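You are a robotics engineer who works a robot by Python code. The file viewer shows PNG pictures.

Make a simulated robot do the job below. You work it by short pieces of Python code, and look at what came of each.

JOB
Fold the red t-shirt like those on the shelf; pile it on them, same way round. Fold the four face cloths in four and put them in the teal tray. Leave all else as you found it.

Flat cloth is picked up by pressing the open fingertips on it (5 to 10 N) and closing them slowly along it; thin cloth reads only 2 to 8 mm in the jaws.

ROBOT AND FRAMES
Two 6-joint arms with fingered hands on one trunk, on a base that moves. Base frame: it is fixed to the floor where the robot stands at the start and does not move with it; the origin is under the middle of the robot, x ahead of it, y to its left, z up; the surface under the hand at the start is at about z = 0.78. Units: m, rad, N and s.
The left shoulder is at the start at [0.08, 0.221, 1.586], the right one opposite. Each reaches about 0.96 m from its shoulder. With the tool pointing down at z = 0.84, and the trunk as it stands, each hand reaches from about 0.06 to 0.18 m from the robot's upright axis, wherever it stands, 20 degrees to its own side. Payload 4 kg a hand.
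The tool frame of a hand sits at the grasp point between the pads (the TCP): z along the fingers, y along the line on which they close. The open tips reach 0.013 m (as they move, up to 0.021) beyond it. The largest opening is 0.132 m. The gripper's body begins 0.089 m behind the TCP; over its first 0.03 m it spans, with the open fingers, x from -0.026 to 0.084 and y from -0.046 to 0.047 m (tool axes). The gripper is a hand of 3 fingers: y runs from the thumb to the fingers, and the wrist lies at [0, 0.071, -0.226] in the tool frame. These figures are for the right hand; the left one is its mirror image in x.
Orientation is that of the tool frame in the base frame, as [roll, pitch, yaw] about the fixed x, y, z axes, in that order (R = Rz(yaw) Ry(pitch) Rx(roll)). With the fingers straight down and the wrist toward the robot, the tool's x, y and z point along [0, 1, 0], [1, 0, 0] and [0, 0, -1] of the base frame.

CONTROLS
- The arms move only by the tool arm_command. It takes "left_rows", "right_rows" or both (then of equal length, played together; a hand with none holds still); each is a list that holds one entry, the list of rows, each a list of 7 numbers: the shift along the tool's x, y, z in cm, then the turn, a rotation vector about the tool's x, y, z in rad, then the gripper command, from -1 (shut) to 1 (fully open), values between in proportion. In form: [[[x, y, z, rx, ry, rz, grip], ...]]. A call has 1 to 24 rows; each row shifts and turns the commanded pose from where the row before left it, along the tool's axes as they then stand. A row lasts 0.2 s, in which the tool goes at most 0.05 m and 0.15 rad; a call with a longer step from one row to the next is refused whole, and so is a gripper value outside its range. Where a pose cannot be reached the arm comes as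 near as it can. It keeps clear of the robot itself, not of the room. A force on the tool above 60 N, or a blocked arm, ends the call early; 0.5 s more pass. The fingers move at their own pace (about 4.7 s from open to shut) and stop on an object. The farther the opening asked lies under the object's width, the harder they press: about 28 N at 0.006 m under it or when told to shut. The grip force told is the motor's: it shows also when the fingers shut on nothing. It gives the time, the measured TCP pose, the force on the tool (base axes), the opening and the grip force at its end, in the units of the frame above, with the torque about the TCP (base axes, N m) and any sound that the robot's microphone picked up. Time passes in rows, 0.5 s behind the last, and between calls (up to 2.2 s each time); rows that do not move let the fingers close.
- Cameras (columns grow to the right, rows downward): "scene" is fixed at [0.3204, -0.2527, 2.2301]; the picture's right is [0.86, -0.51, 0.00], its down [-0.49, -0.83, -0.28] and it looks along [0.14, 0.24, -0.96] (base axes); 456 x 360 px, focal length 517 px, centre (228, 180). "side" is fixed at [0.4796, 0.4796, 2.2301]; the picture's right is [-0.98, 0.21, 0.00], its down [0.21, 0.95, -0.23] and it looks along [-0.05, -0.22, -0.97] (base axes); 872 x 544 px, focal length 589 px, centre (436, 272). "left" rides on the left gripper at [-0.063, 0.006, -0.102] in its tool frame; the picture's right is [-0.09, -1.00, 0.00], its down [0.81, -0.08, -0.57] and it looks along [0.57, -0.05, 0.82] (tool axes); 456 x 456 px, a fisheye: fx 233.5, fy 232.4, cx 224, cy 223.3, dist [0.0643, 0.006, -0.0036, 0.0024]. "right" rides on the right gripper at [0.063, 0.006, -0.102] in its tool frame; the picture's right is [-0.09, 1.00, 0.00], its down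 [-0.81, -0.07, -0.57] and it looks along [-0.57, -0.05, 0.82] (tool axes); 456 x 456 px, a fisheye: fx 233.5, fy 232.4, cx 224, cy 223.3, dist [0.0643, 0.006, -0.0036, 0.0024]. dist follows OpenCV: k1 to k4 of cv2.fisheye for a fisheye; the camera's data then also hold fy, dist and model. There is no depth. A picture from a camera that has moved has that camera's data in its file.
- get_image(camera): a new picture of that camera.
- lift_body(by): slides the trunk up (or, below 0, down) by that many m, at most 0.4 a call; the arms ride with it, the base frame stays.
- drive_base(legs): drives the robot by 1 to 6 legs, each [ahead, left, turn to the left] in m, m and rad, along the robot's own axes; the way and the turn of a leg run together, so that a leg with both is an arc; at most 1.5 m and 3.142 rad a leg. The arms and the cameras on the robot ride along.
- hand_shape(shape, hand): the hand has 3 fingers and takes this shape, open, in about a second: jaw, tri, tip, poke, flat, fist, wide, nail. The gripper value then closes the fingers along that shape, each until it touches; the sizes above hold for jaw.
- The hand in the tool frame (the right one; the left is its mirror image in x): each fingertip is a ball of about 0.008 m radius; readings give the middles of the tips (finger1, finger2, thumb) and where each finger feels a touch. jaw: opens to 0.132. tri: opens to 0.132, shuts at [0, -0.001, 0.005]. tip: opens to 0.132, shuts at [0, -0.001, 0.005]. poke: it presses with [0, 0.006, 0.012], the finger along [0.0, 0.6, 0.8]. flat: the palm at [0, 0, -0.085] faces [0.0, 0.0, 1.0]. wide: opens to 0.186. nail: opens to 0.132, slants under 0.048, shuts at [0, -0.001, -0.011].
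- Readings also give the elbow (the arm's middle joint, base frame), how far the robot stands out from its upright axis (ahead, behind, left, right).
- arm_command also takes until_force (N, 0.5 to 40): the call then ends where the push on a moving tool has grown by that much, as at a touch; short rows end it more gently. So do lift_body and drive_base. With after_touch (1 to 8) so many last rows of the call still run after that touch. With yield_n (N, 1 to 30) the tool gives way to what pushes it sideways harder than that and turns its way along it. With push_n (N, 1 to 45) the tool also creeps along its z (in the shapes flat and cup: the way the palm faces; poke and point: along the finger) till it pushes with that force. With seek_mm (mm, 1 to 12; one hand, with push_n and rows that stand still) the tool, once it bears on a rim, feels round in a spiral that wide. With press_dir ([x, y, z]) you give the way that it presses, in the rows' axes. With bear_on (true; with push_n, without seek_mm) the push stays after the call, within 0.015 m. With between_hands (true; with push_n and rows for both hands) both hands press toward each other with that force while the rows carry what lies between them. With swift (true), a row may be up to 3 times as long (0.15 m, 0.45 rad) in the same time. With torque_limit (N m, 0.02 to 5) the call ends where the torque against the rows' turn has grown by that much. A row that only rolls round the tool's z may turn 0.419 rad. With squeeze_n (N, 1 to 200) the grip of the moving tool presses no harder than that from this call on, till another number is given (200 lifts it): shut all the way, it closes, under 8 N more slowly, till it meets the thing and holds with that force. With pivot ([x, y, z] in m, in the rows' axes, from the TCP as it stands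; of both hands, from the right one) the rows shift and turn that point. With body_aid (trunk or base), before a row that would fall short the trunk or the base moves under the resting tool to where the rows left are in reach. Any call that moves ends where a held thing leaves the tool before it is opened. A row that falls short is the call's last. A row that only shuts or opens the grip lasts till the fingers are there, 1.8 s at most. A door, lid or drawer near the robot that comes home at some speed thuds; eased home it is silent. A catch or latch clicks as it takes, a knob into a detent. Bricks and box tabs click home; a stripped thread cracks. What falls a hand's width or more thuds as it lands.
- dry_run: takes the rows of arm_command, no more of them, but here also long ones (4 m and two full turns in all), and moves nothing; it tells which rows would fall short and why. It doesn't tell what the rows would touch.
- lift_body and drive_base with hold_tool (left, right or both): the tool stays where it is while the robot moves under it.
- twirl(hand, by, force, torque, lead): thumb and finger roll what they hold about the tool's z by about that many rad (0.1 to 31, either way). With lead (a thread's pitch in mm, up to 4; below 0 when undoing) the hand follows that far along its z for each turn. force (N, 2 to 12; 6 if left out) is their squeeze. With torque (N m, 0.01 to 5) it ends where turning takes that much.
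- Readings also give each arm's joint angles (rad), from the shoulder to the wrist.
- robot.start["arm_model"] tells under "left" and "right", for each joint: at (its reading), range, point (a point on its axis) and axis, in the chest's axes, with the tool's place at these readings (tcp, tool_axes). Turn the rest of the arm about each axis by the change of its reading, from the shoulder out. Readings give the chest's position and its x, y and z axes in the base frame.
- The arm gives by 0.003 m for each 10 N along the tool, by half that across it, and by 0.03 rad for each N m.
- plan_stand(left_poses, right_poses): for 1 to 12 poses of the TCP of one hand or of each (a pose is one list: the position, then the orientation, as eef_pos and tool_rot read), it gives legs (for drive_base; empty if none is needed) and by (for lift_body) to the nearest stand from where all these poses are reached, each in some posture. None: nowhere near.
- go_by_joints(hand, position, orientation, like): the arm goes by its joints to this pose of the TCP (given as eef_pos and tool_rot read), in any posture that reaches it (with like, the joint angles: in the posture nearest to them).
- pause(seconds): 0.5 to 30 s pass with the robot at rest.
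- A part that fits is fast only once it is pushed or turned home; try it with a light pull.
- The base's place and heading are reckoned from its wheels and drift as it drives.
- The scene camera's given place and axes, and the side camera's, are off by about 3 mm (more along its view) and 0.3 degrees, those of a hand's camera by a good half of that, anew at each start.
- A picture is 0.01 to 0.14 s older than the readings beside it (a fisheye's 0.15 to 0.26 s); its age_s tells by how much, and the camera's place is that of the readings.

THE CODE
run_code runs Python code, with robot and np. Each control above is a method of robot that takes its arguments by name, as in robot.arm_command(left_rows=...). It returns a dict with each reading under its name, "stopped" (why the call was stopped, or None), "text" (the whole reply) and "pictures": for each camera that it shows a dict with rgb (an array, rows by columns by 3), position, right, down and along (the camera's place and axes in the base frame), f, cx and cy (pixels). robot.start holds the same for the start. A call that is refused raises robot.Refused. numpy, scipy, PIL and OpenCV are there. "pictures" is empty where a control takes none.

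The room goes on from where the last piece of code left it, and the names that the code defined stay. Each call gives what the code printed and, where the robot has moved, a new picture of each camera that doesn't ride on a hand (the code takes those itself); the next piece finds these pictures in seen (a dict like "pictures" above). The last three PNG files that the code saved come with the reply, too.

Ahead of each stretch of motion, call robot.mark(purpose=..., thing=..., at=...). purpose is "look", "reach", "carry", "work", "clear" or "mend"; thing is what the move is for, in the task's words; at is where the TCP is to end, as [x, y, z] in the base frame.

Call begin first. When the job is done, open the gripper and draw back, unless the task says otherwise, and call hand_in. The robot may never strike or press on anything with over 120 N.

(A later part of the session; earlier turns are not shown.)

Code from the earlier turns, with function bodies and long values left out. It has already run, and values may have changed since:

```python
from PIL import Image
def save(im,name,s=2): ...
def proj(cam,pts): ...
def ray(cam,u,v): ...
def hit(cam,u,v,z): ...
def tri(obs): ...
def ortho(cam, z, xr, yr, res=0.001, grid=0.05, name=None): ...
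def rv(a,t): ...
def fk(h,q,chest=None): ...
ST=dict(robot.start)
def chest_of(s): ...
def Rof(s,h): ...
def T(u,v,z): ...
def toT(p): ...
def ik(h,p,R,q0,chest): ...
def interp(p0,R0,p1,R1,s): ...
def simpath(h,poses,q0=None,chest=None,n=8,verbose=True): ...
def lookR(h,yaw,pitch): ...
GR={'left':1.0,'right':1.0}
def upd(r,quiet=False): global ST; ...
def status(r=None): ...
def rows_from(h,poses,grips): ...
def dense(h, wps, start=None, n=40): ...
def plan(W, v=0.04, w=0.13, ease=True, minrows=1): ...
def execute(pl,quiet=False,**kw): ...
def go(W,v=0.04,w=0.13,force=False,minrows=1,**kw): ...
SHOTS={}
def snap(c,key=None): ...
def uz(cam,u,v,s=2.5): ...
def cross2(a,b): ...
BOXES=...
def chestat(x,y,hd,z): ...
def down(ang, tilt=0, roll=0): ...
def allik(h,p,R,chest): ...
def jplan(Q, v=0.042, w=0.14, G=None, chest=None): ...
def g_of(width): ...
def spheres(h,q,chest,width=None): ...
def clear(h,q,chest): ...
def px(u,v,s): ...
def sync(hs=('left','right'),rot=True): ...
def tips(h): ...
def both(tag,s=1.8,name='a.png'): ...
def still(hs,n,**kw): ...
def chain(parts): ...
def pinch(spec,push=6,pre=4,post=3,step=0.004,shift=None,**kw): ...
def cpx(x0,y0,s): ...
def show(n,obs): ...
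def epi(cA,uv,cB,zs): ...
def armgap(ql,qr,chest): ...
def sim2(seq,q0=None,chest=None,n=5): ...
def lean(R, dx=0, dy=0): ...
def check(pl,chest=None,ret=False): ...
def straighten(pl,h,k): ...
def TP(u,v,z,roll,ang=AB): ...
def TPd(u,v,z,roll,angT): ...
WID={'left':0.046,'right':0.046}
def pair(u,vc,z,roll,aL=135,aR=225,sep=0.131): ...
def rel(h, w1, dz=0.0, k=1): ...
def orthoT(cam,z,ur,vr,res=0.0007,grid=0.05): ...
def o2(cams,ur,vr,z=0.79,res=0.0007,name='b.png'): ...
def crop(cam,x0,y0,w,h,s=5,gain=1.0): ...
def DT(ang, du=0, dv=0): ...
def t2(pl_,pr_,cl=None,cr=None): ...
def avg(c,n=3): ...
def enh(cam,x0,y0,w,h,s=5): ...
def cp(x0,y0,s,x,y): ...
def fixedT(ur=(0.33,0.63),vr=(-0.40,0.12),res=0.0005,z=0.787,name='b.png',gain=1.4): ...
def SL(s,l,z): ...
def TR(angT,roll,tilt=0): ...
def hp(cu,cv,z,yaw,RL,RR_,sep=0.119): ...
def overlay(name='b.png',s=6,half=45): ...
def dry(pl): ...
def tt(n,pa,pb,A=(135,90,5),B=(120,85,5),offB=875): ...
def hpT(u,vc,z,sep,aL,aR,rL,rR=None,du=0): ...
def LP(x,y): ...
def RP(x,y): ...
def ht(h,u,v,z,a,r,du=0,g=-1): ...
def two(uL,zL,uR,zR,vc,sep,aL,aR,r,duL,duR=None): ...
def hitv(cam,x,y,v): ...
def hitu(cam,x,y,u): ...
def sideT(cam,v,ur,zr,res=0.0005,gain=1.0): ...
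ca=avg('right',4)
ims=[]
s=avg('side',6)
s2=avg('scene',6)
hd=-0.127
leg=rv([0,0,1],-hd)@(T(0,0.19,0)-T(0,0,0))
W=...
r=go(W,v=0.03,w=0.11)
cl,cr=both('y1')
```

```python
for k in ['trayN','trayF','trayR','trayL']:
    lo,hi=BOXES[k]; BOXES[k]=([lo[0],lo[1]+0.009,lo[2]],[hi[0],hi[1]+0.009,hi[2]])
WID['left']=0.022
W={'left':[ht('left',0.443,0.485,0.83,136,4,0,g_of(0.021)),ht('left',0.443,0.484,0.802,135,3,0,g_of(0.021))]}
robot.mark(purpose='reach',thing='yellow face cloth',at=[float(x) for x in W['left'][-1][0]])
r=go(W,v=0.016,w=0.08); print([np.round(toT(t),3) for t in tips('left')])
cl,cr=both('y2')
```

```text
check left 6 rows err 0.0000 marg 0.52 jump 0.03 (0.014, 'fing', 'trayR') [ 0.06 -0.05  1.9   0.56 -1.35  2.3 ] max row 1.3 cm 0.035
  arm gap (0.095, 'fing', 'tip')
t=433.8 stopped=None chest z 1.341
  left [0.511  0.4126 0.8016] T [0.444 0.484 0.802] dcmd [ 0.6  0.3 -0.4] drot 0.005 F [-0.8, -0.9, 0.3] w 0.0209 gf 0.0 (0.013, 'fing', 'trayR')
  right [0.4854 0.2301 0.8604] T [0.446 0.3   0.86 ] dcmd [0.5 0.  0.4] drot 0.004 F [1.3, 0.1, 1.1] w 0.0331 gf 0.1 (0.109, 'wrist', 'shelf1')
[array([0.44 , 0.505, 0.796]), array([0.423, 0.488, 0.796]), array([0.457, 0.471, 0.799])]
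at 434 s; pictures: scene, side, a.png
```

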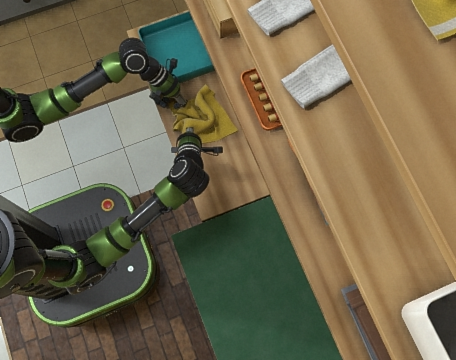

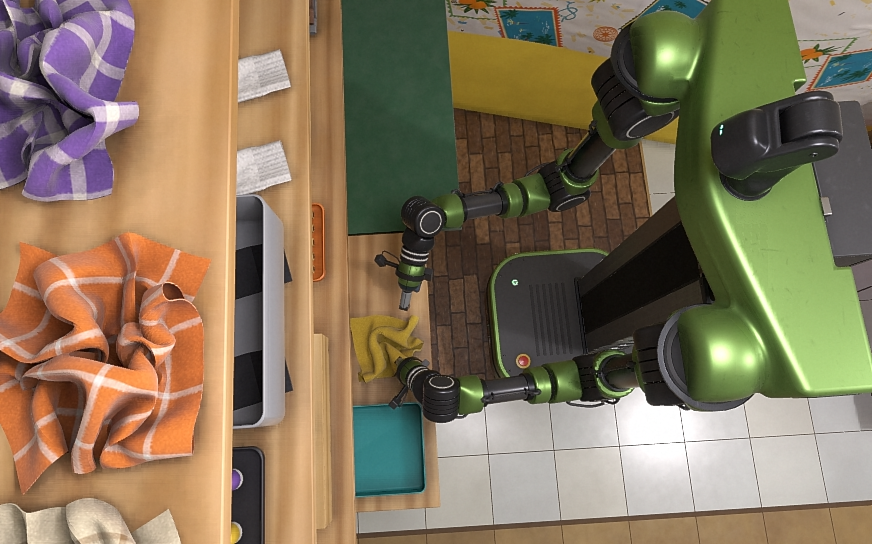

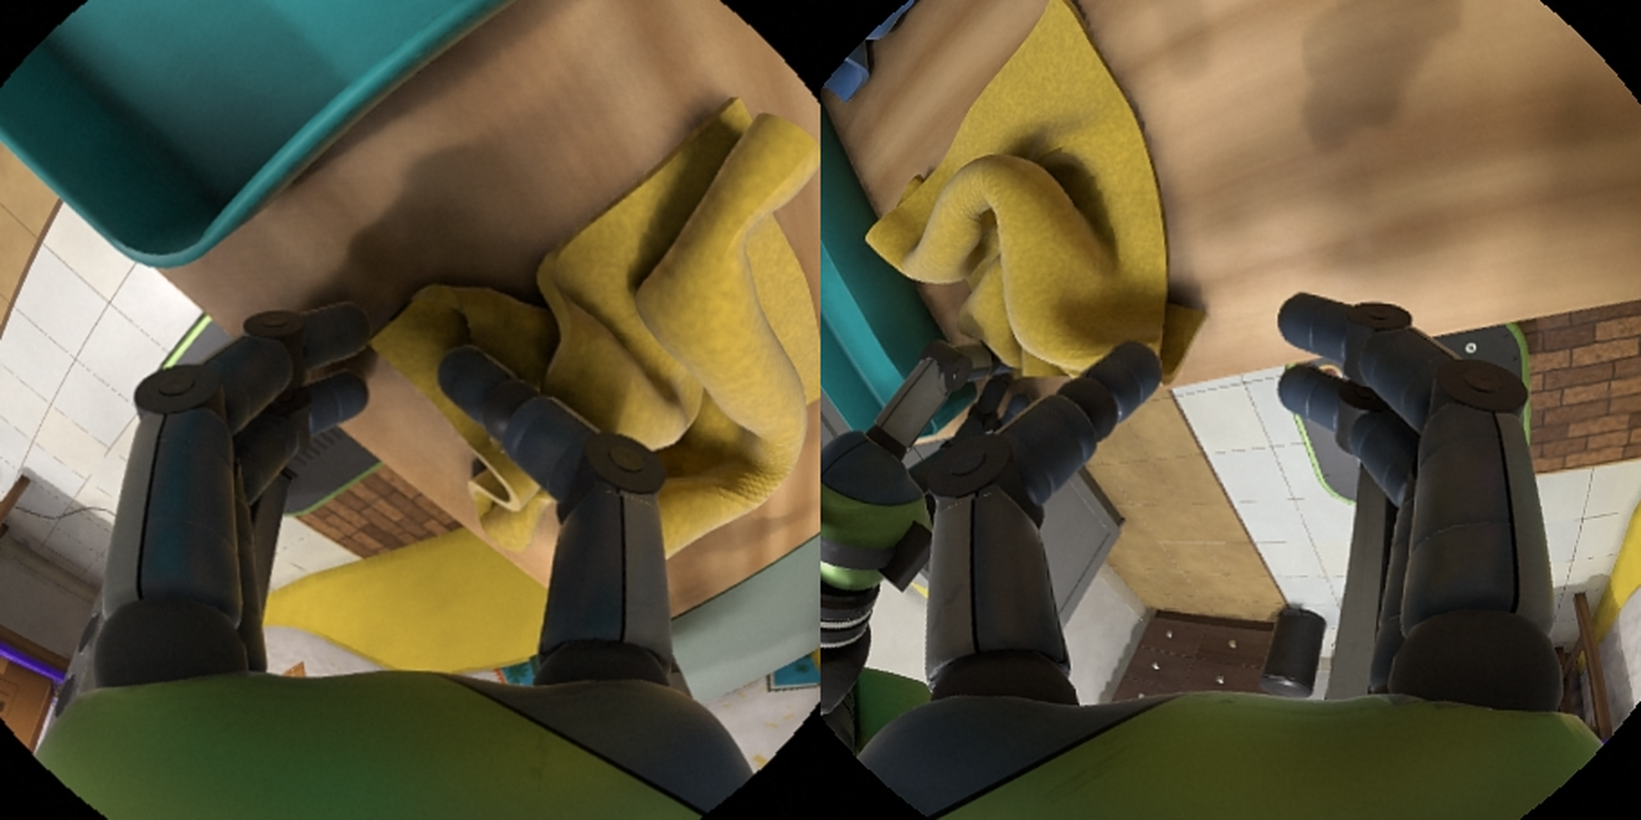

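```python
r=pinch({'left':-1},push=7,pre=5)
cl,cr=both('y3')
```

```text
t=436.6 stopped=None chest z 1.341
  left [0.5161 0.4061 0.7914] T [0.45  0.479 0.791] dcmd [0. 0. 0.] drot 0.004 F [-2.2, 1.0, 8.3] w 0.0061 gf 27.9 (0.016, 'fing', 'trayR')
  right [0.485  0.23   0.8606] T [0.445 0.3   0.861] dcmd [ 0.1 -0.1  0.6] drot 0.005 F [1.2, 0.3, 1.0] w 0.0331 gf 0.0 (0.11, 'wrist', 'shelf1')
left [[-0.0123, 0.0046, 0.0013], [0.012, 0.0033, 0.0007], [0.0006, 0.0, -0.0026]]
at 437 s; pictures: scene, side, a.png
```

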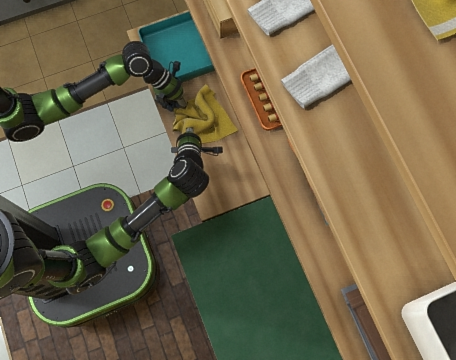

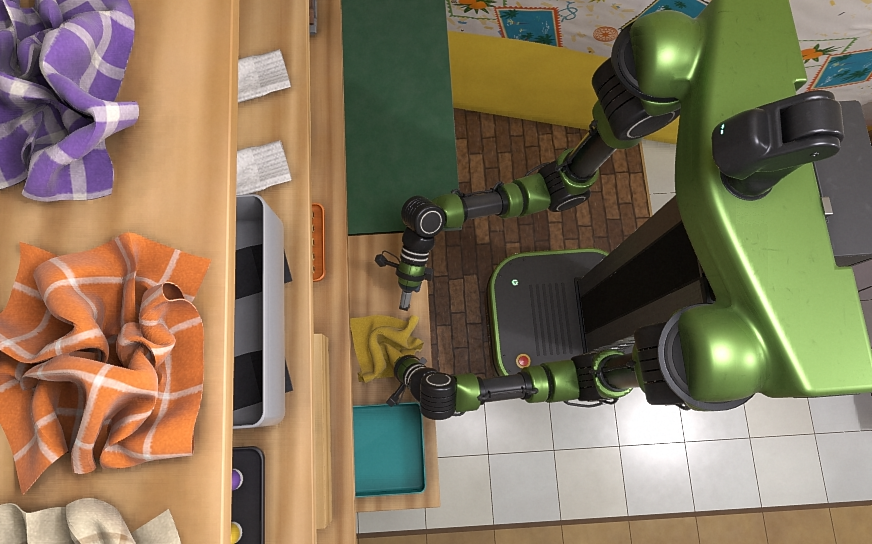

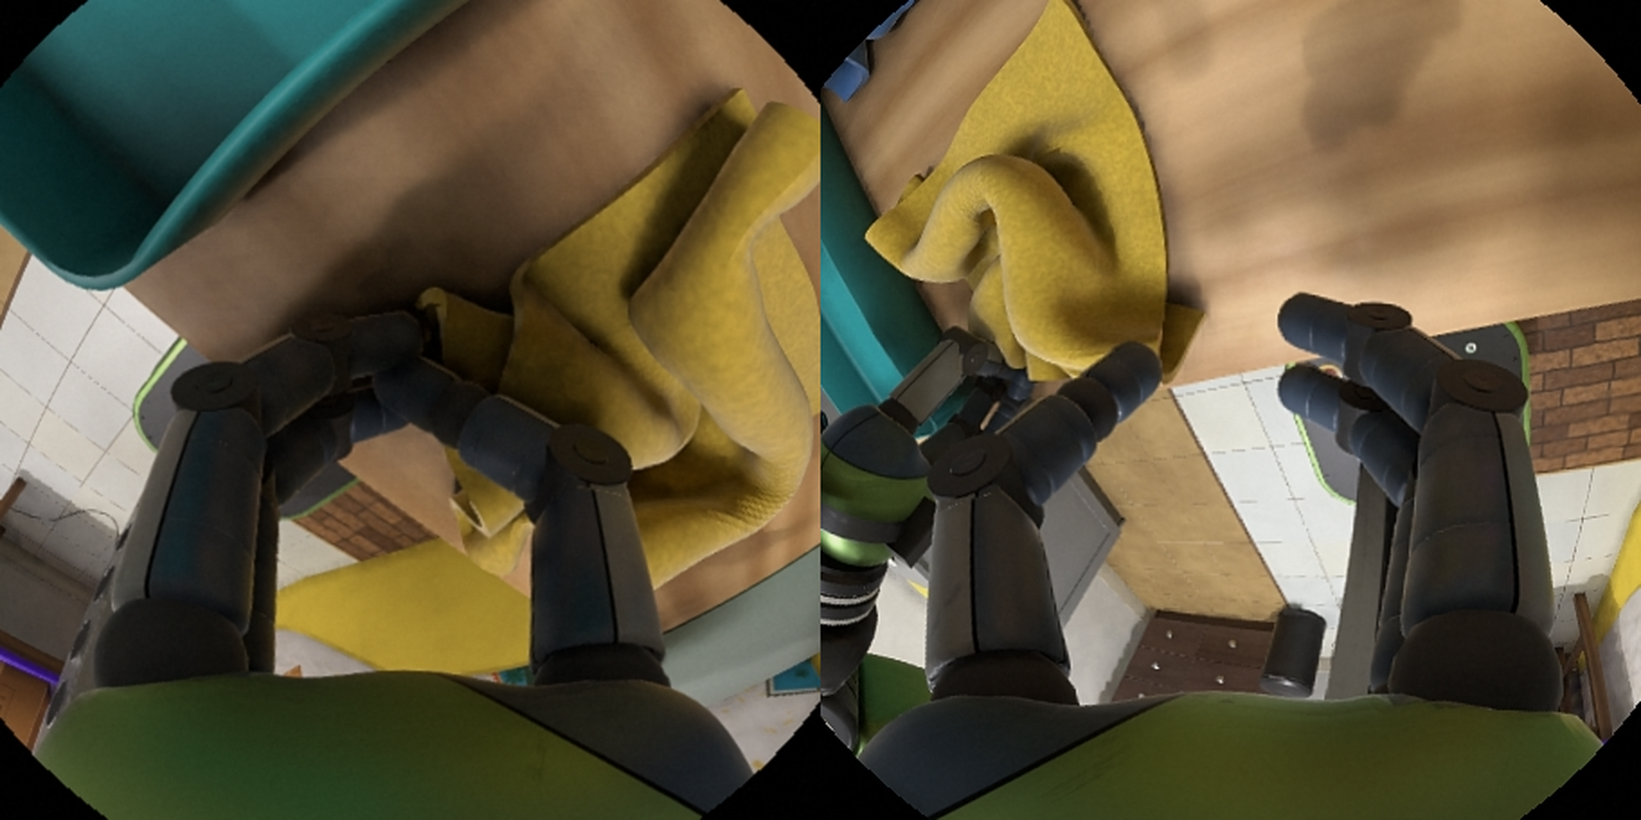

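```python
robot.mark(purpose='work',thing='yellow face cloth',at=[float(x) for x in T(0.45,0.53,0.96)])
r=go({'left':[ht('left',0.45,0.479,0.835,135,4,0)]},v=0.012,w=0.08); print(ST['left_fingertips'])
cl,cr=both('y4')
```

```text
check left 5 rows err 0.0000 marg 0.60 jump 0.03 (0.017, 'fing', 'trayR') [ 0.05 -0.02  1.96  0.56 -1.41  2.35] max row 1.1 cm 0.004
  arm gap (0.093, 'fing', 'tip')
t=438.2 stopped=stopped in row 5 (left hand): the held thing left the tool; the commanded pose is now the measured one chest z 1.341
  left [0.517  0.4063 0.8316] T [0.45  0.479 0.832] dcmd [ 0.4 -0.  -3.4] drot 0.004 F [-0.4, -0.4, -0.9] w 0.0 gf 4.9 (0.034, 'fing', 'trayN')
  right [0.4854 0.23   0.8605] T [0.446 0.3   0.86 ] dcmd [ 0.5 -0.1  0.5] drot 0.004 F [1.1, 0.2, 1.1] w 0.0331 gf 0.1 (0.109, 'wrist', 'shelf1')
[[-0.012, 0.0041, 0.0044], [0.0116, 0.0042, 0.0036], [-0.0006, -0.003, 0.0012]]
at 438 s; pictures: scene, side, a.png
```

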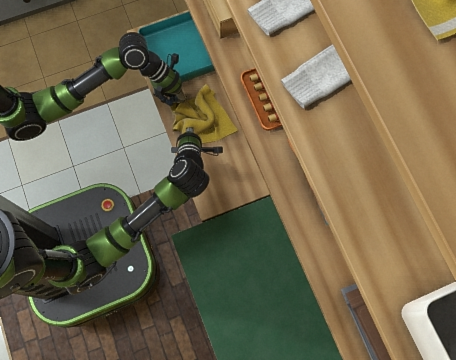

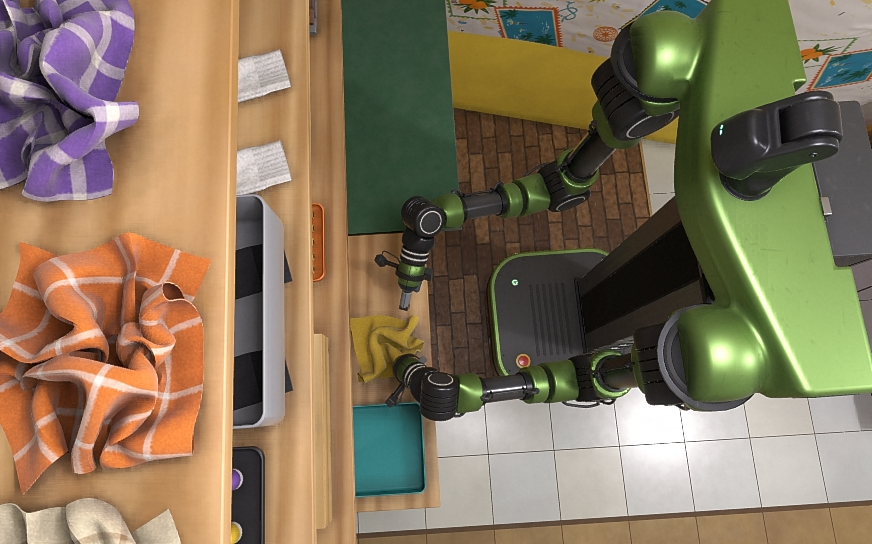

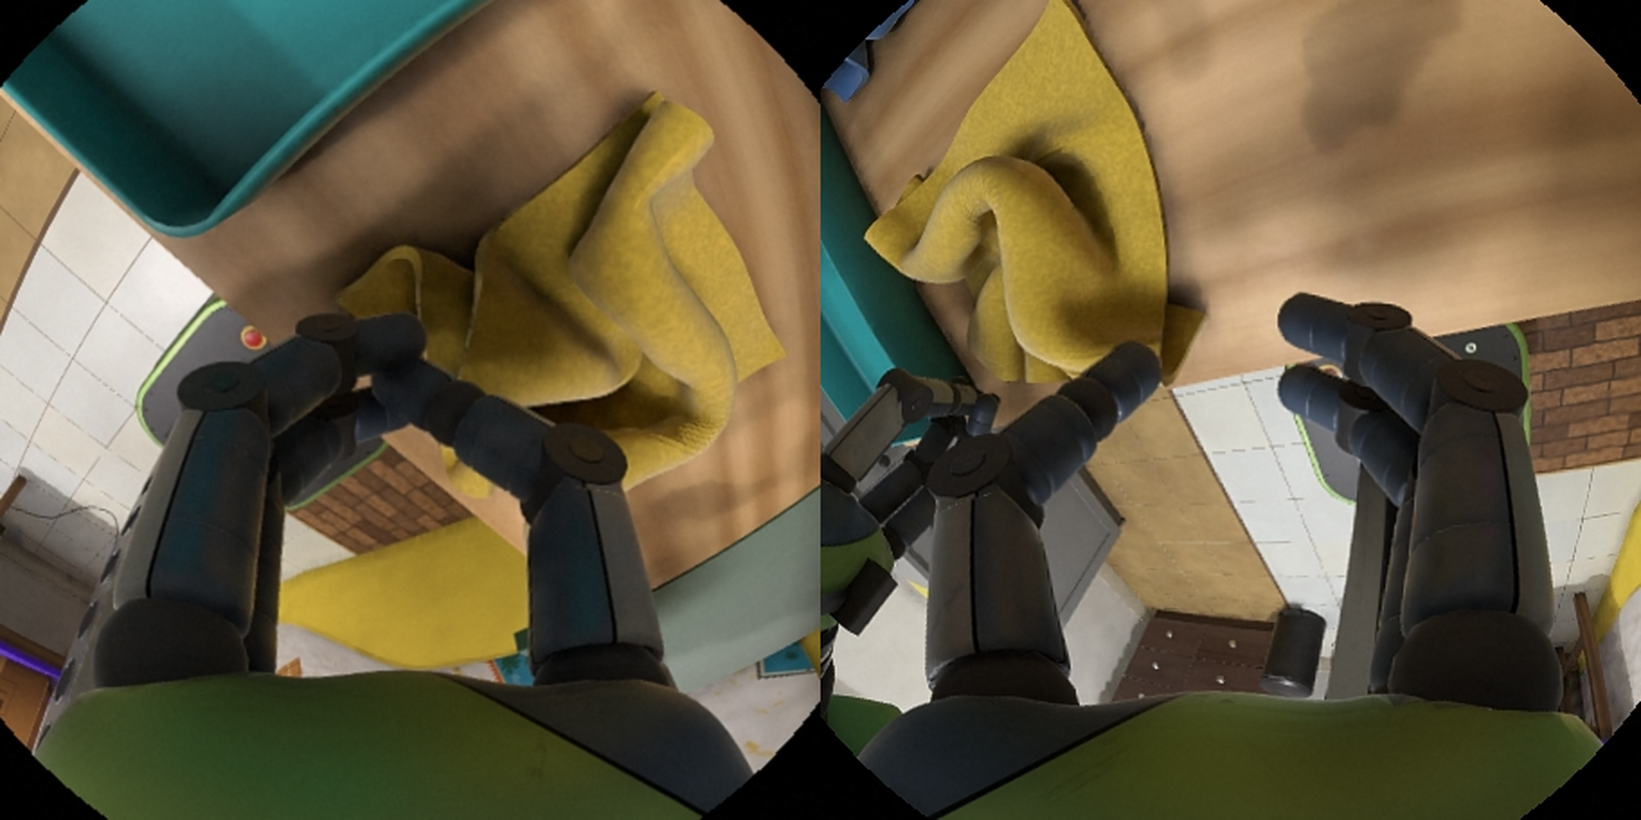

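```python
sync(); GR['left']=-1.0
robot.mark(purpose='mend',thing='yellow face cloth',at=[float(x) for x in T(0.455,0.472,0.80)])
WID['left']=0.03
r=go({'left':[ht('left',0.452,0.474,0.828,152,3,0,g_of(0.028))]},v=0.012,w=0.06,minrows=6)
cl,cr=both('y5')
Image.fromarray(np.hstack([orthoT(cl,z,(0.40,0.54),(0.39,0.53),0.00025,grid=0.02) for z in (0.784,0.80)])).save('b.png'); print([np.round(toT(t),3) for t in tips('left')])
```

```text
check left 6 rows err 0.0000 marg 0.34 jump 0.07 (0.031, 'tip', 'trayN') [-0.02 -0.05  1.98  0.34 -1.26  2.67] max row 0.1 cm 0.059
  arm gap (0.09, 'fing', 'tip')
t=440.0 stopped=None chest z 1.341
  left [0.5176 0.4009 0.8278] T [0.452 0.474 0.828] dcmd [-0.2 -0.2 -0.2] drot 0.004 F [-0.7, -0.8, -0.3] w 0.0266 gf 0.1 (0.04, 'tip', 'trayN')
  right [0.4854 0.2301 0.8604] T [0.446 0.3   0.86 ] dcmd [ 0.   0.1 -0.1] drot 0.001 F [1.1, -0.2, 1.5] w 0.0331 gf 0.1 (0.109, 'wrist', 'shelf1')
[array([0.438, 0.495, 0.822]), array([0.427, 0.473, 0.822]), array([0.473, 0.463, 0.825])]
at 440 s; pictures: scene, side, a.png, b.png
```

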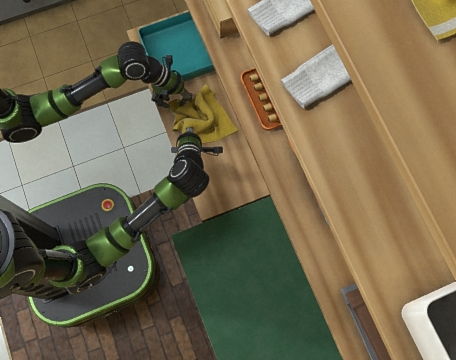

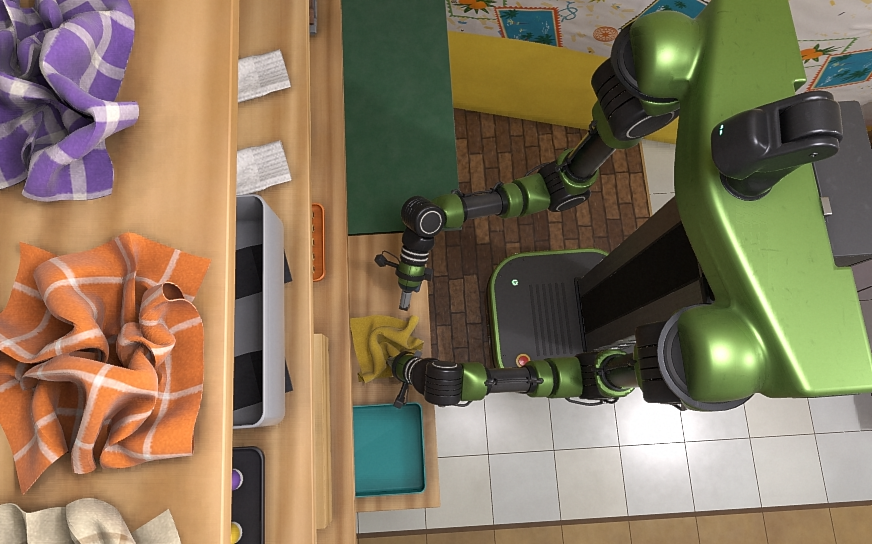

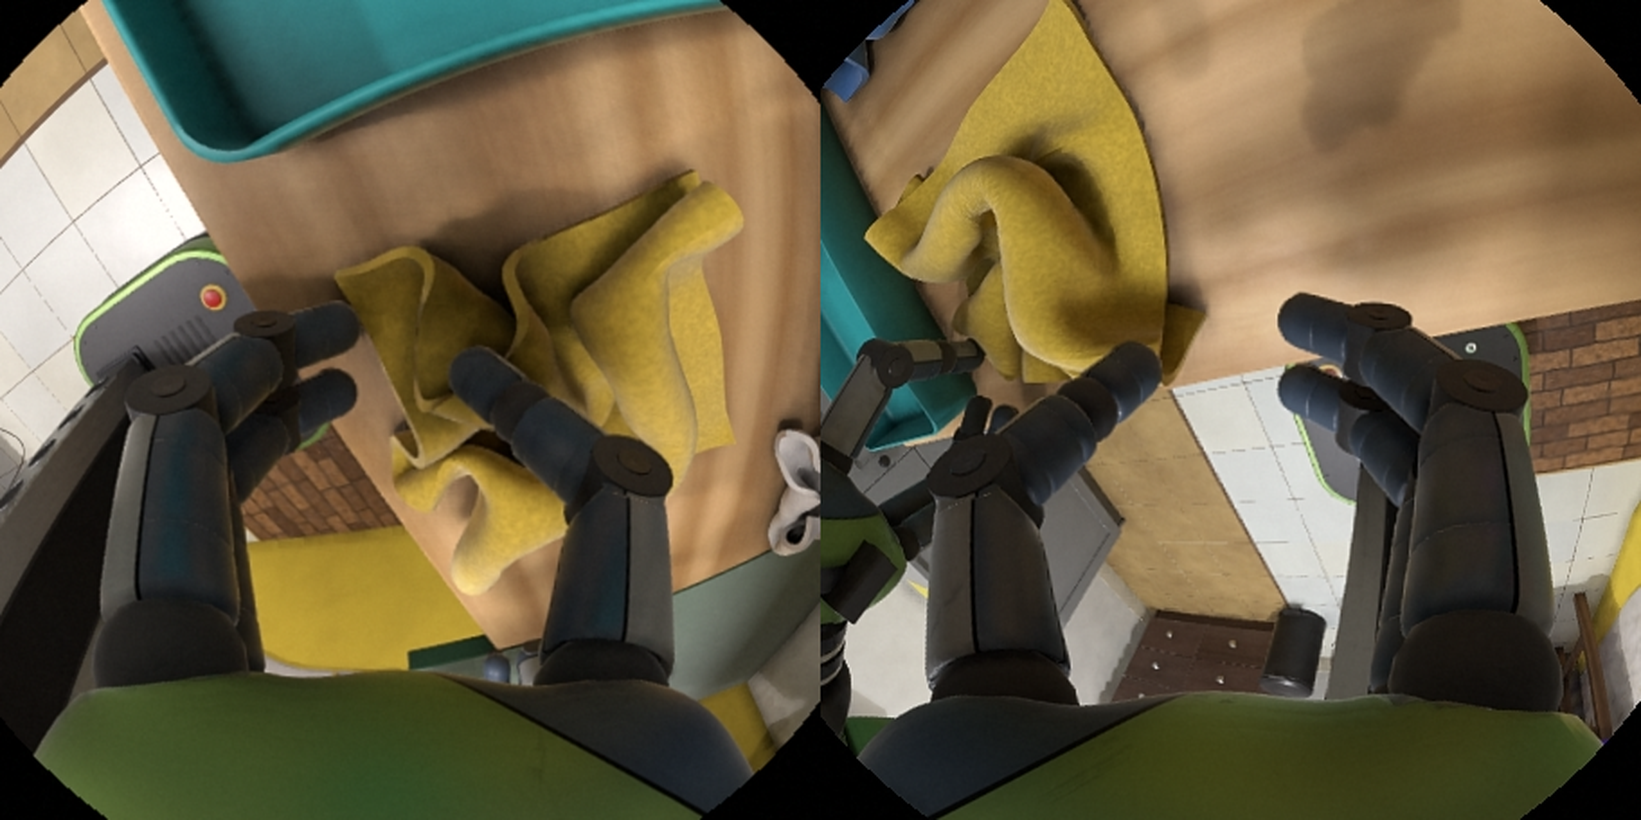

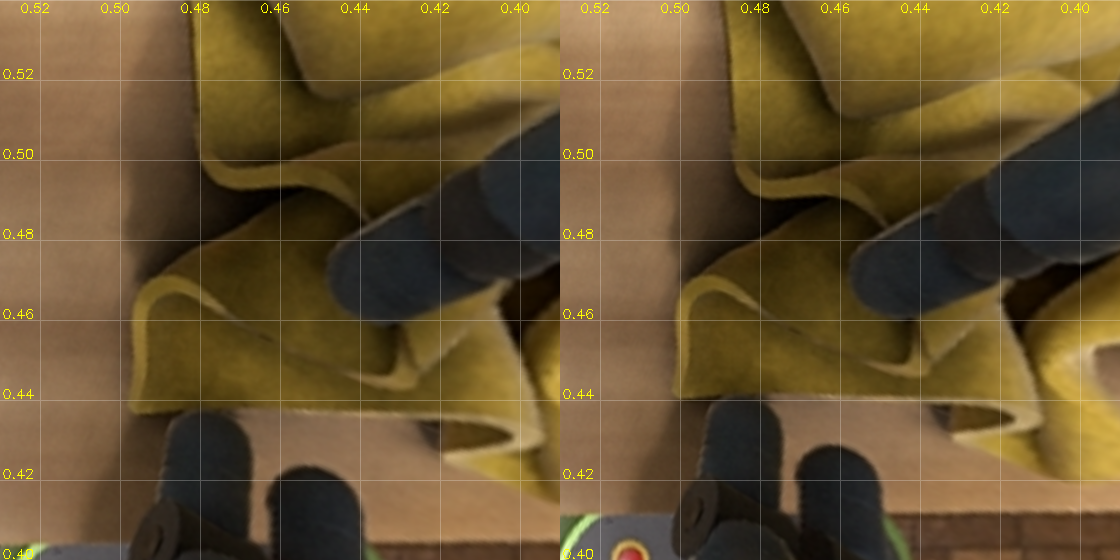

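```python
WID['right']=0.031
W={'left':[ht('left',0.47,0.48,0.865,135,4,-2,g_of(0.03)),ht('left',0.50,0.49,0.875,115,6,-8,g_of(0.03)),ht('left',0.52,0.49,0.875,100,8,-12,g_of(0.03))],
   'right':[ht('right',0.52,0.31,0.86,265,10,-6,g_of(0.031)),ht('right',0.575,0.342,0.835,274,5,-3,g_of(0.031)),ht('right',0.582,0.346,0.803,277,4,0,g_of(0.031))]}
robot.mark(purpose='reach',thing='yellow face cloth',at=[float(x) for x in W['right'][-1][0]])
pl=plan(W,v=0.022,w=0.1); ok=check(pl)
if ok and dry(pl): r=execute(pl)
cl,cr=both('y6'); print([np.round(toT(t),3) for t in tips('right')])
```

```text
check left 11 rows err 0.0000 marg 0.31 jump 0.11 (0.03, 'tip', 'trayR') [ 0.16  0.19  1.79  0.88 -1.69  1.73] max row 1.2 cm 0.099
check right 11 rows err 0.0000 marg 0.53 jump 0.12 (0.022, 'wrist', 'shelf1') [-0.31  0.61  0.98  0.76 -1.44  1.73] max row 2.2 cm 0.079
  arm gap (0.063, 'fing', 'fing')
dry: ['every row is in reach']
t=442.7 stopped=None chest z 1.341
  left [0.5875 0.4073 0.8753] T [0.52  0.491 0.875] dcmd [0.1 0.6 0.3] drot 0.006 F [-1.7, -1.7, -1.0] w 0.0284 gf 0.1 (0.03, 'tip', 'trayR')
  right [0.6272 0.2553 0.803 ] T [0.582 0.346 0.803] dcmd [0.  0.2 0. ] drot 0.003 F [0.6, -0.2, 1.2] w 0.0306 gf 0.0 (0.057, 'wrist', 'shelf1')
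[array([0.598, 0.324, 0.796]), array([0.573, 0.321, 0.796]), array([0.579, 0.37 , 0.8  ])]
at 443 s; pictures: scene, side, a.png
```

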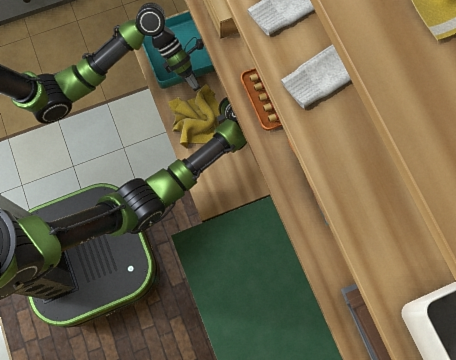

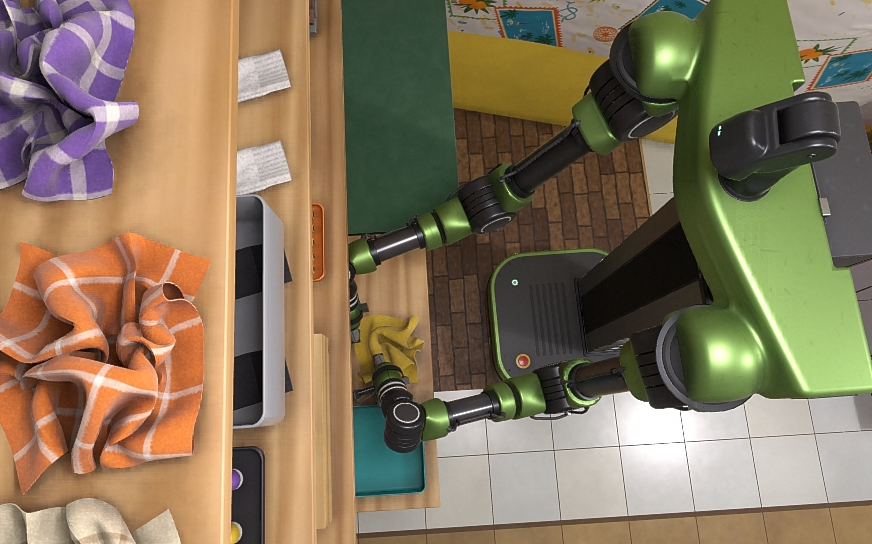

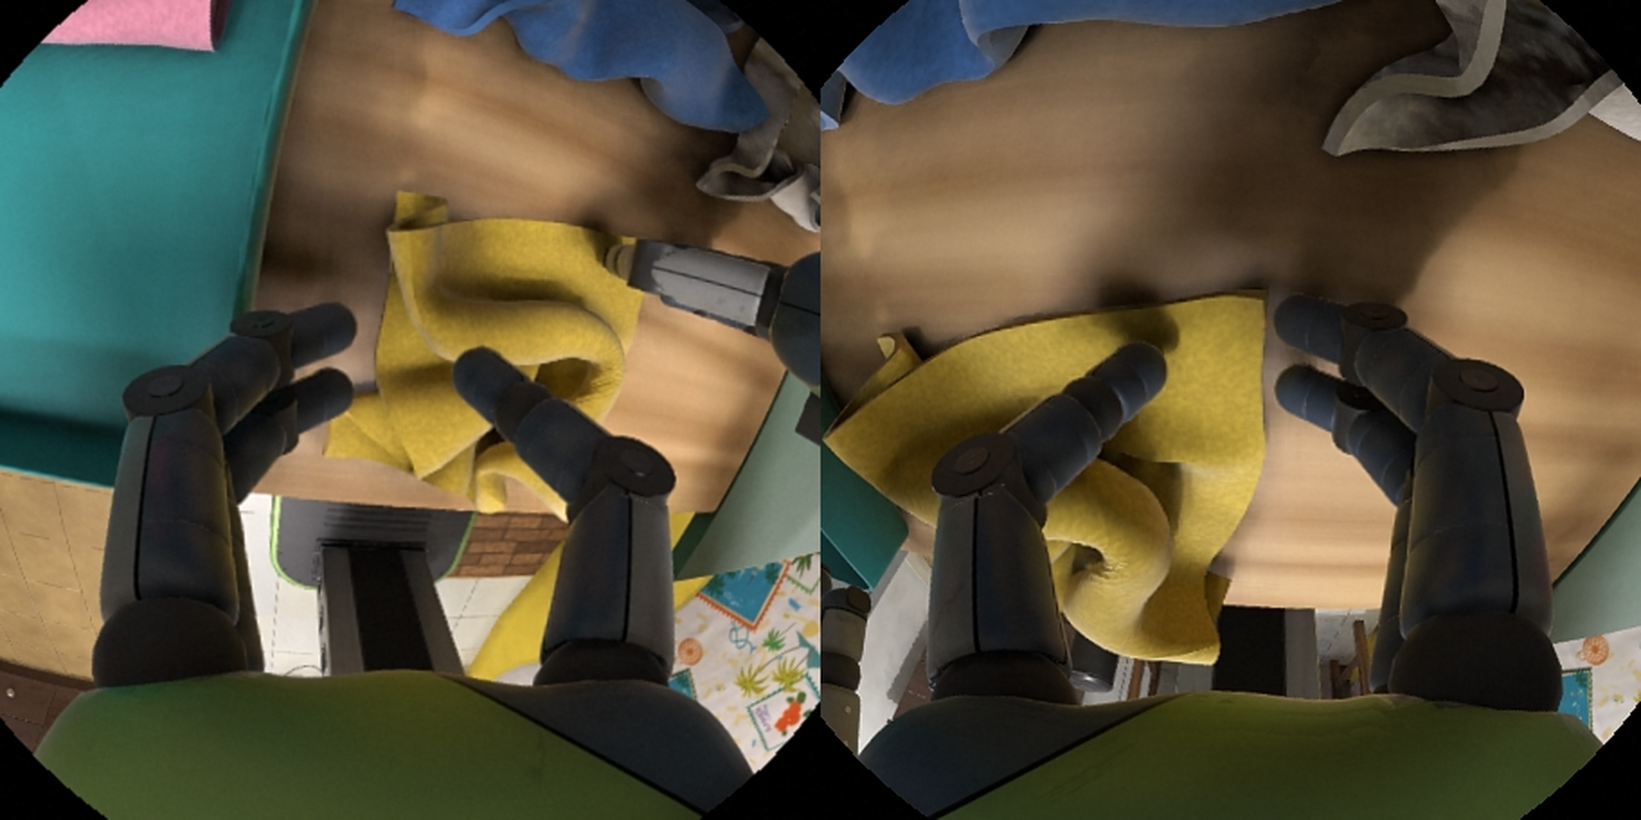

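```python
r=pinch({'right':-1},push=7,pre=5,shift={'right':T(-0.004,0,0)-T(0,0,0)})
cl,cr=both('y7')
```

```text
t=446.0 stopped=None chest z 1.341
  left [0.5873 0.407  0.8753] T [0.52  0.49  0.875] dcmd [-0.1  0.3  0.3] drot 0.006 F [-1.4, -1.5, -0.9] w 0.0284 gf 0.0 (0.029, 'tip', 'trayR')
  right [0.6245 0.2697 0.7929] T [0.577 0.36  0.793] dcmd [0. 0. 0.] drot 0.004 F [-0.3, -1.8, 7.3] w 0.0108 gf 27.7 (0.067, 'wrist', 'shelf1')
right [[0.0116, 0.0077, 0.0036], [-0.0119, 0.0084, 0.0047], [-0.0002, -0.0035, -0.0013]]
at 446 s; pictures: scene, side, a.png
```

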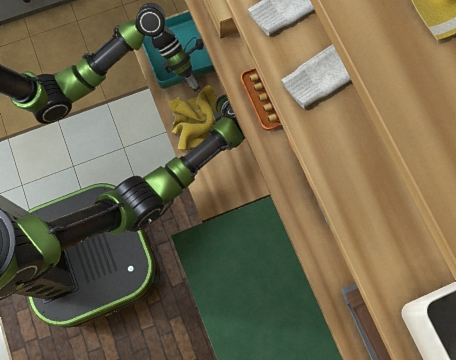

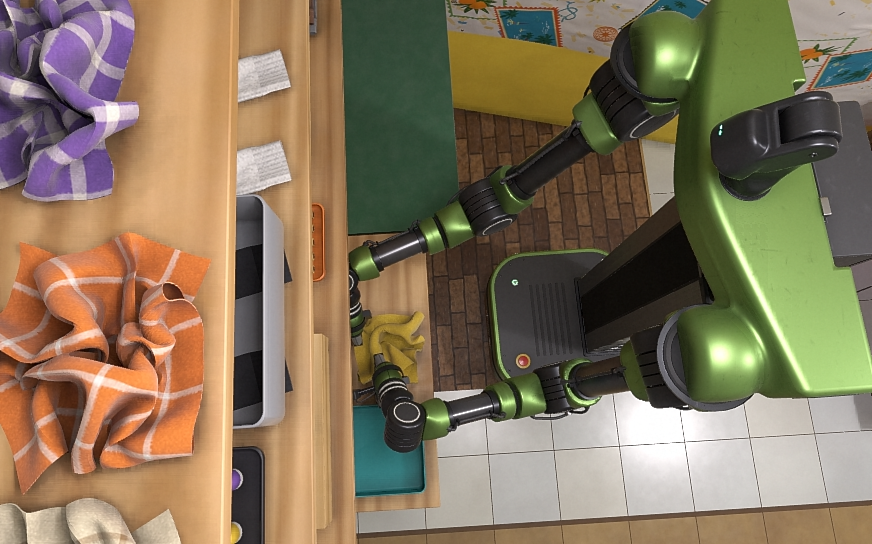

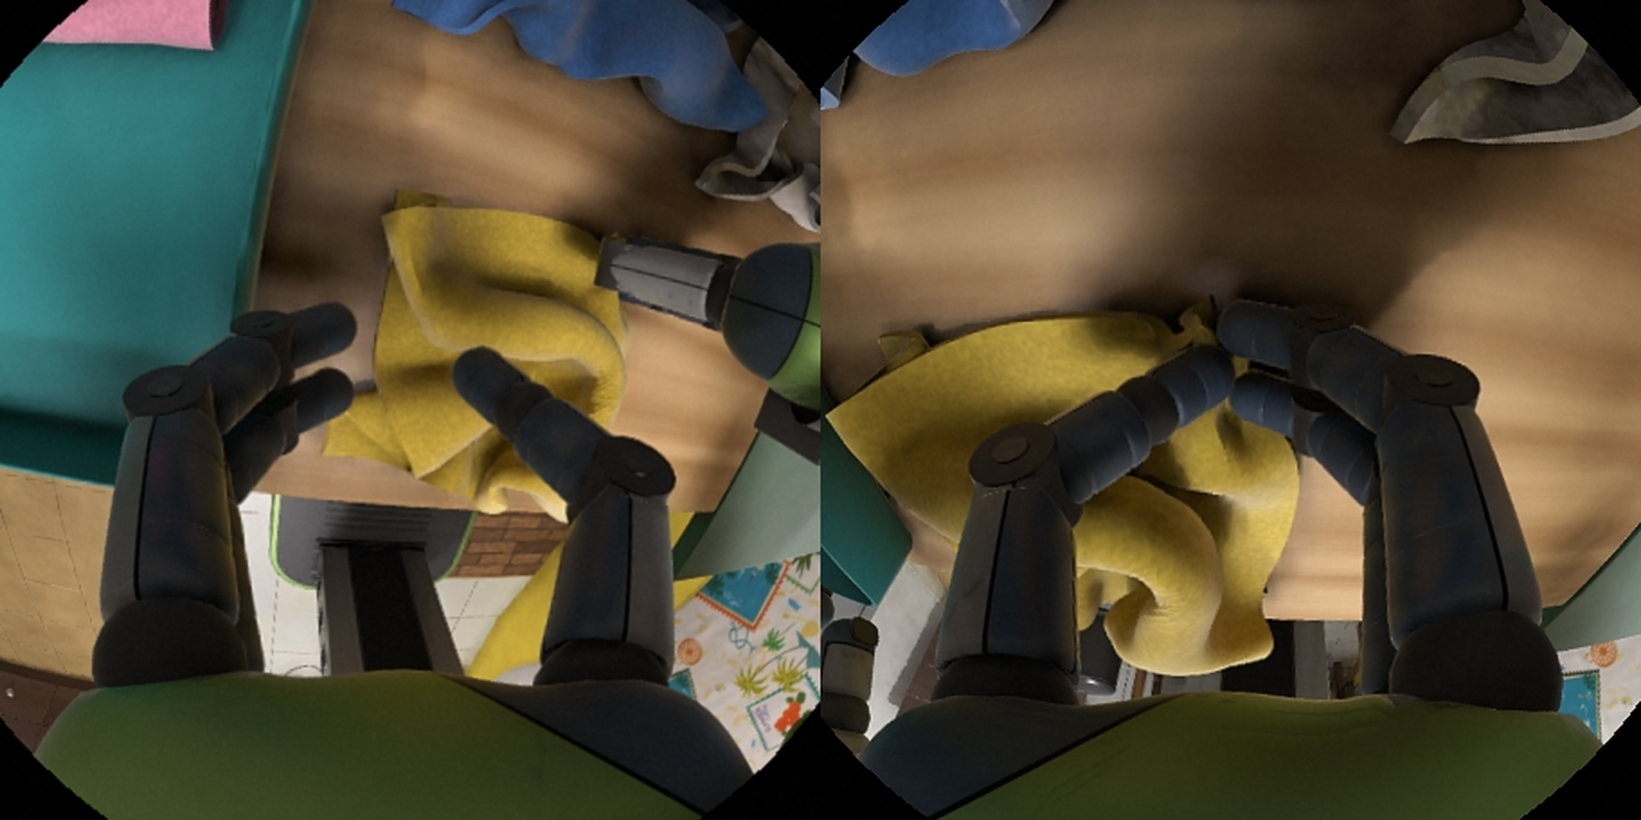

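```python
W={'right':[ht('right',0.577,0.35,0.818,276,6,-2),ht('right',0.572,0.28,0.83,273,8,-4),ht('right',0.568,0.205,0.83,270,8,-4)]}
robot.mark(purpose='work',thing='yellow face cloth',at=[float(x) for x in W['right'][-1][0]])
r=go(W,v=0.018,w=0.1)
cl,cr=both('y8')
o2([cl,cr],(0.39,0.66),(0.18,0.55),z=0.785,res=0.0005)
```

```text
check right 11 rows err 0.0000 marg 0.38 jump 0.10 (0.038, 'wrist', 'shelf1') [-0.04  0.39  1.4   0.83 -1.62  1.71] max row 1.7 cm 0.032
  arm gap (0.061, 'tip', 'fing')
t=448.9 stopped=None chest z 1.341
  left [0.5876 0.4068 0.8752] T [0.52  0.49  0.875] dcmd [0.2 0.1 0.2] drot 0.006 F [-0.9, -1.4, -0.8] w 0.0284 gf 0.2 (0.029, 'tip', 'trayR')
  right [0.5915 0.1182 0.828 ] T [0.567 0.205 0.828] dcmd [-0.8  0.4 -2. ] drot 0.005 F [0.8, 0.8, 0.8] w 0.0032 gf 28.0 (0.038, 'wrist', 'shelf1')
at 449 s; pictures: scene, side, a.png, b.png
```

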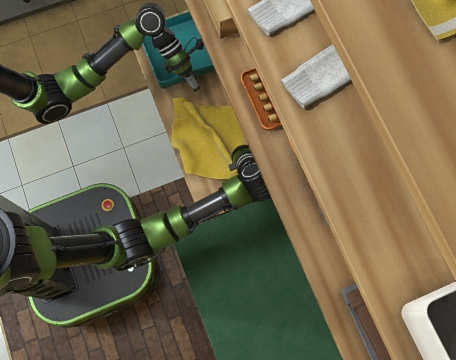

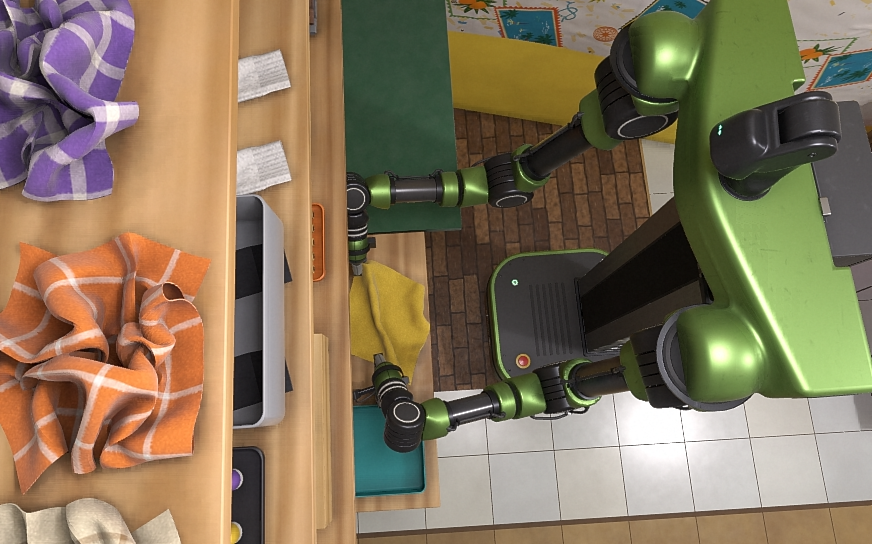

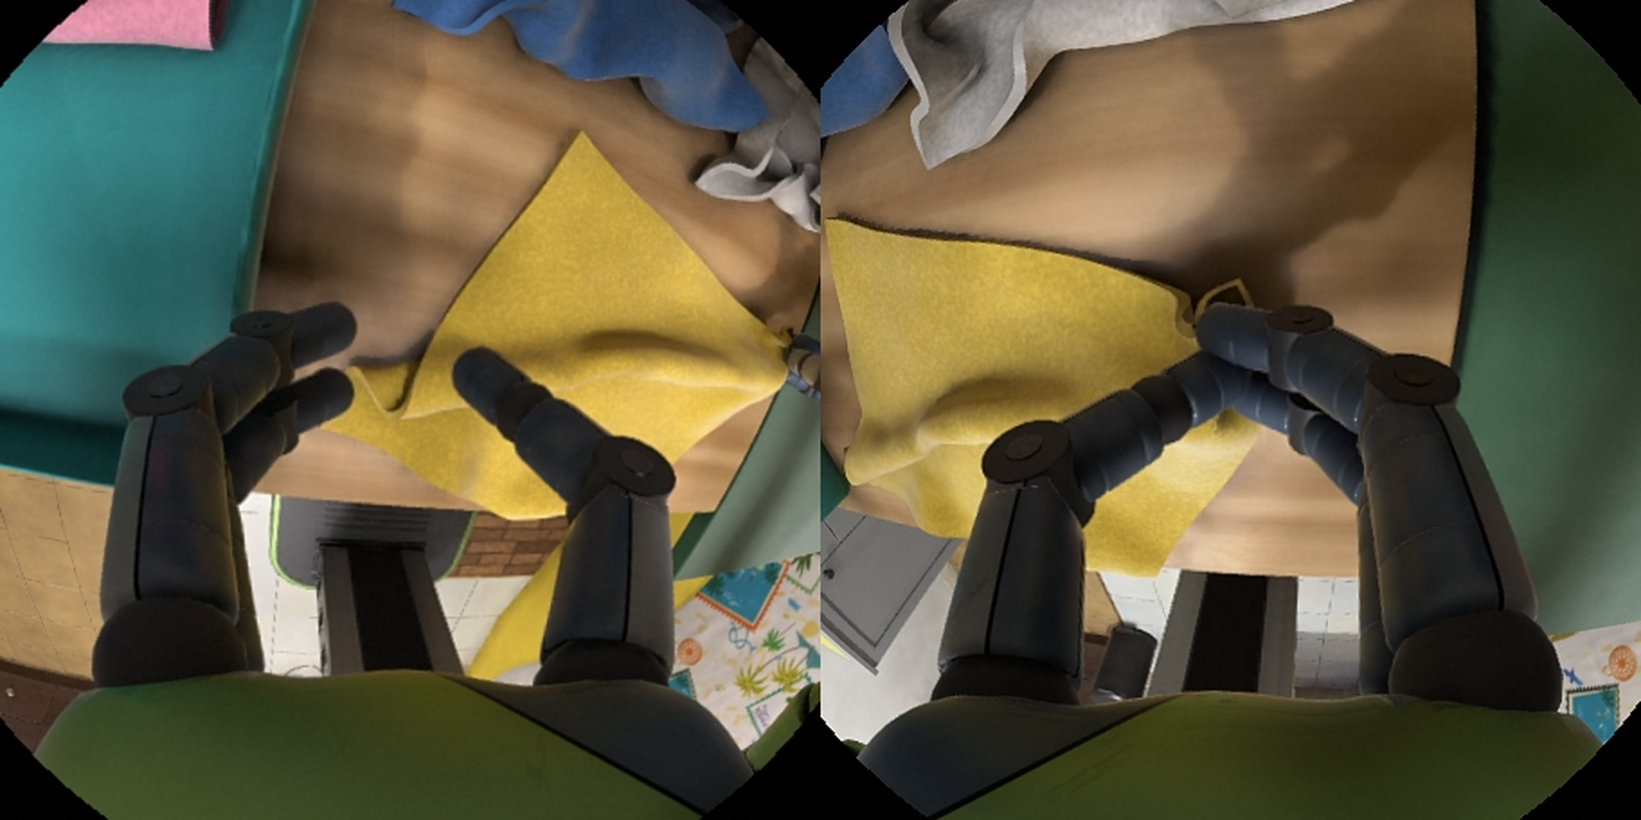

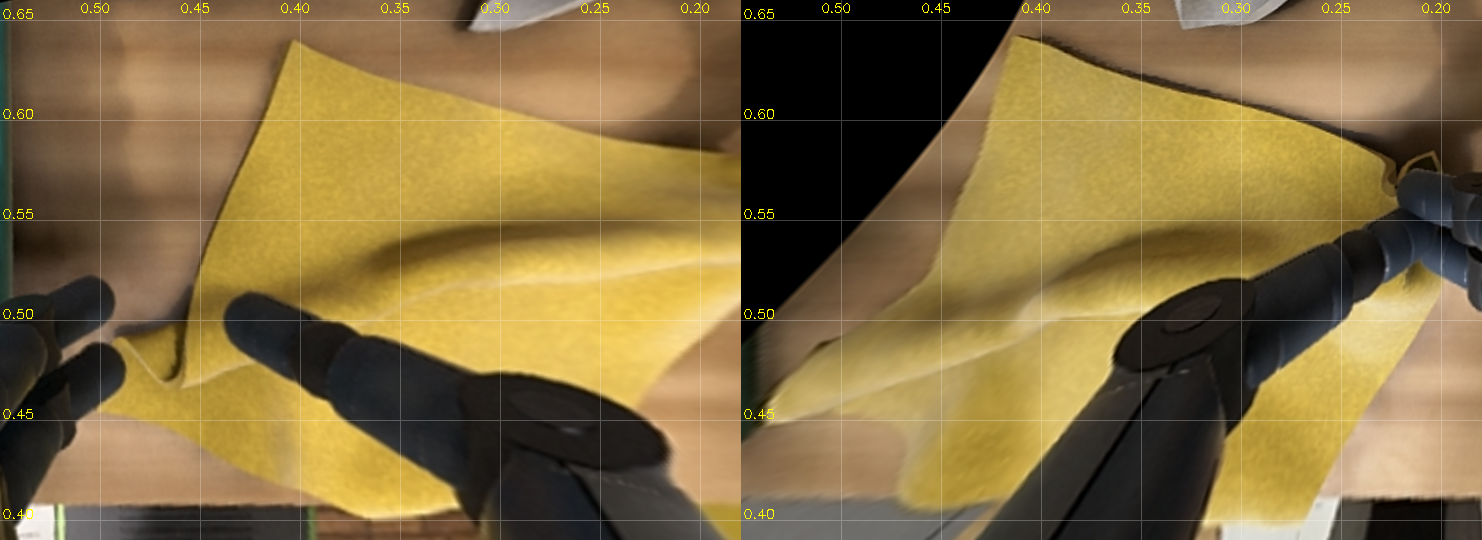

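```python
WID['left']=0.034
W={'left':[ht('left',0.56,0.45,0.855,88,6,-10,g_of(0.034)),ht('left',0.603,0.406,0.828,76,4,-3,g_of(0.034)),ht('left',0.610,0.401,0.803,74,4,0,g_of(0.034))]}
robot.mark(purpose='reach',thing='yellow face cloth',at=[float(x) for x in W['left'][-1][0]])
pl=plan(W,v=0.02,w=0.1); ok=check(pl)
if ok and dry(pl): r=execute(pl)
cl,cr=both('y9'); print([np.round(toT(t),3) for t in tips('left')])
```

```text
check left 9 rows err 0.0000 marg 0.25 jump 0.16 (0.015, 'wrist', 'shelf1') [-0.07  0.68  0.85  0.75 -1.7   1.38] max row 1.9 cm 0.069
  arm gap (0.094, 'fing', 'fing')
dry: ['every row is in reach']
t=451.3 stopped=None chest z 1.341
  left [0.6632 0.304  0.8028] T [0.61  0.4   0.803] dcmd [ 0.1 -1.3 -0.2] drot 0.003 F [-1.1, -0.4, 0.6] w 0.0328 gf 0.0 (0.056, 'wrist', 'shelf1')
  right [0.5914 0.1178 0.828 ] T [0.567 0.205 0.828] dcmd [-0.9  0.  -2. ] drot 0.004 F [0.9, 0.6, 0.8] w 0.0032 gf 28.0 (0.039, 'wrist', 'shelf1')
[array([0.629, 0.42 , 0.796]), array([0.606, 0.426, 0.795]), array([0.604, 0.375, 0.801])]
at 451 s; pictures: scene, side, a.png
```

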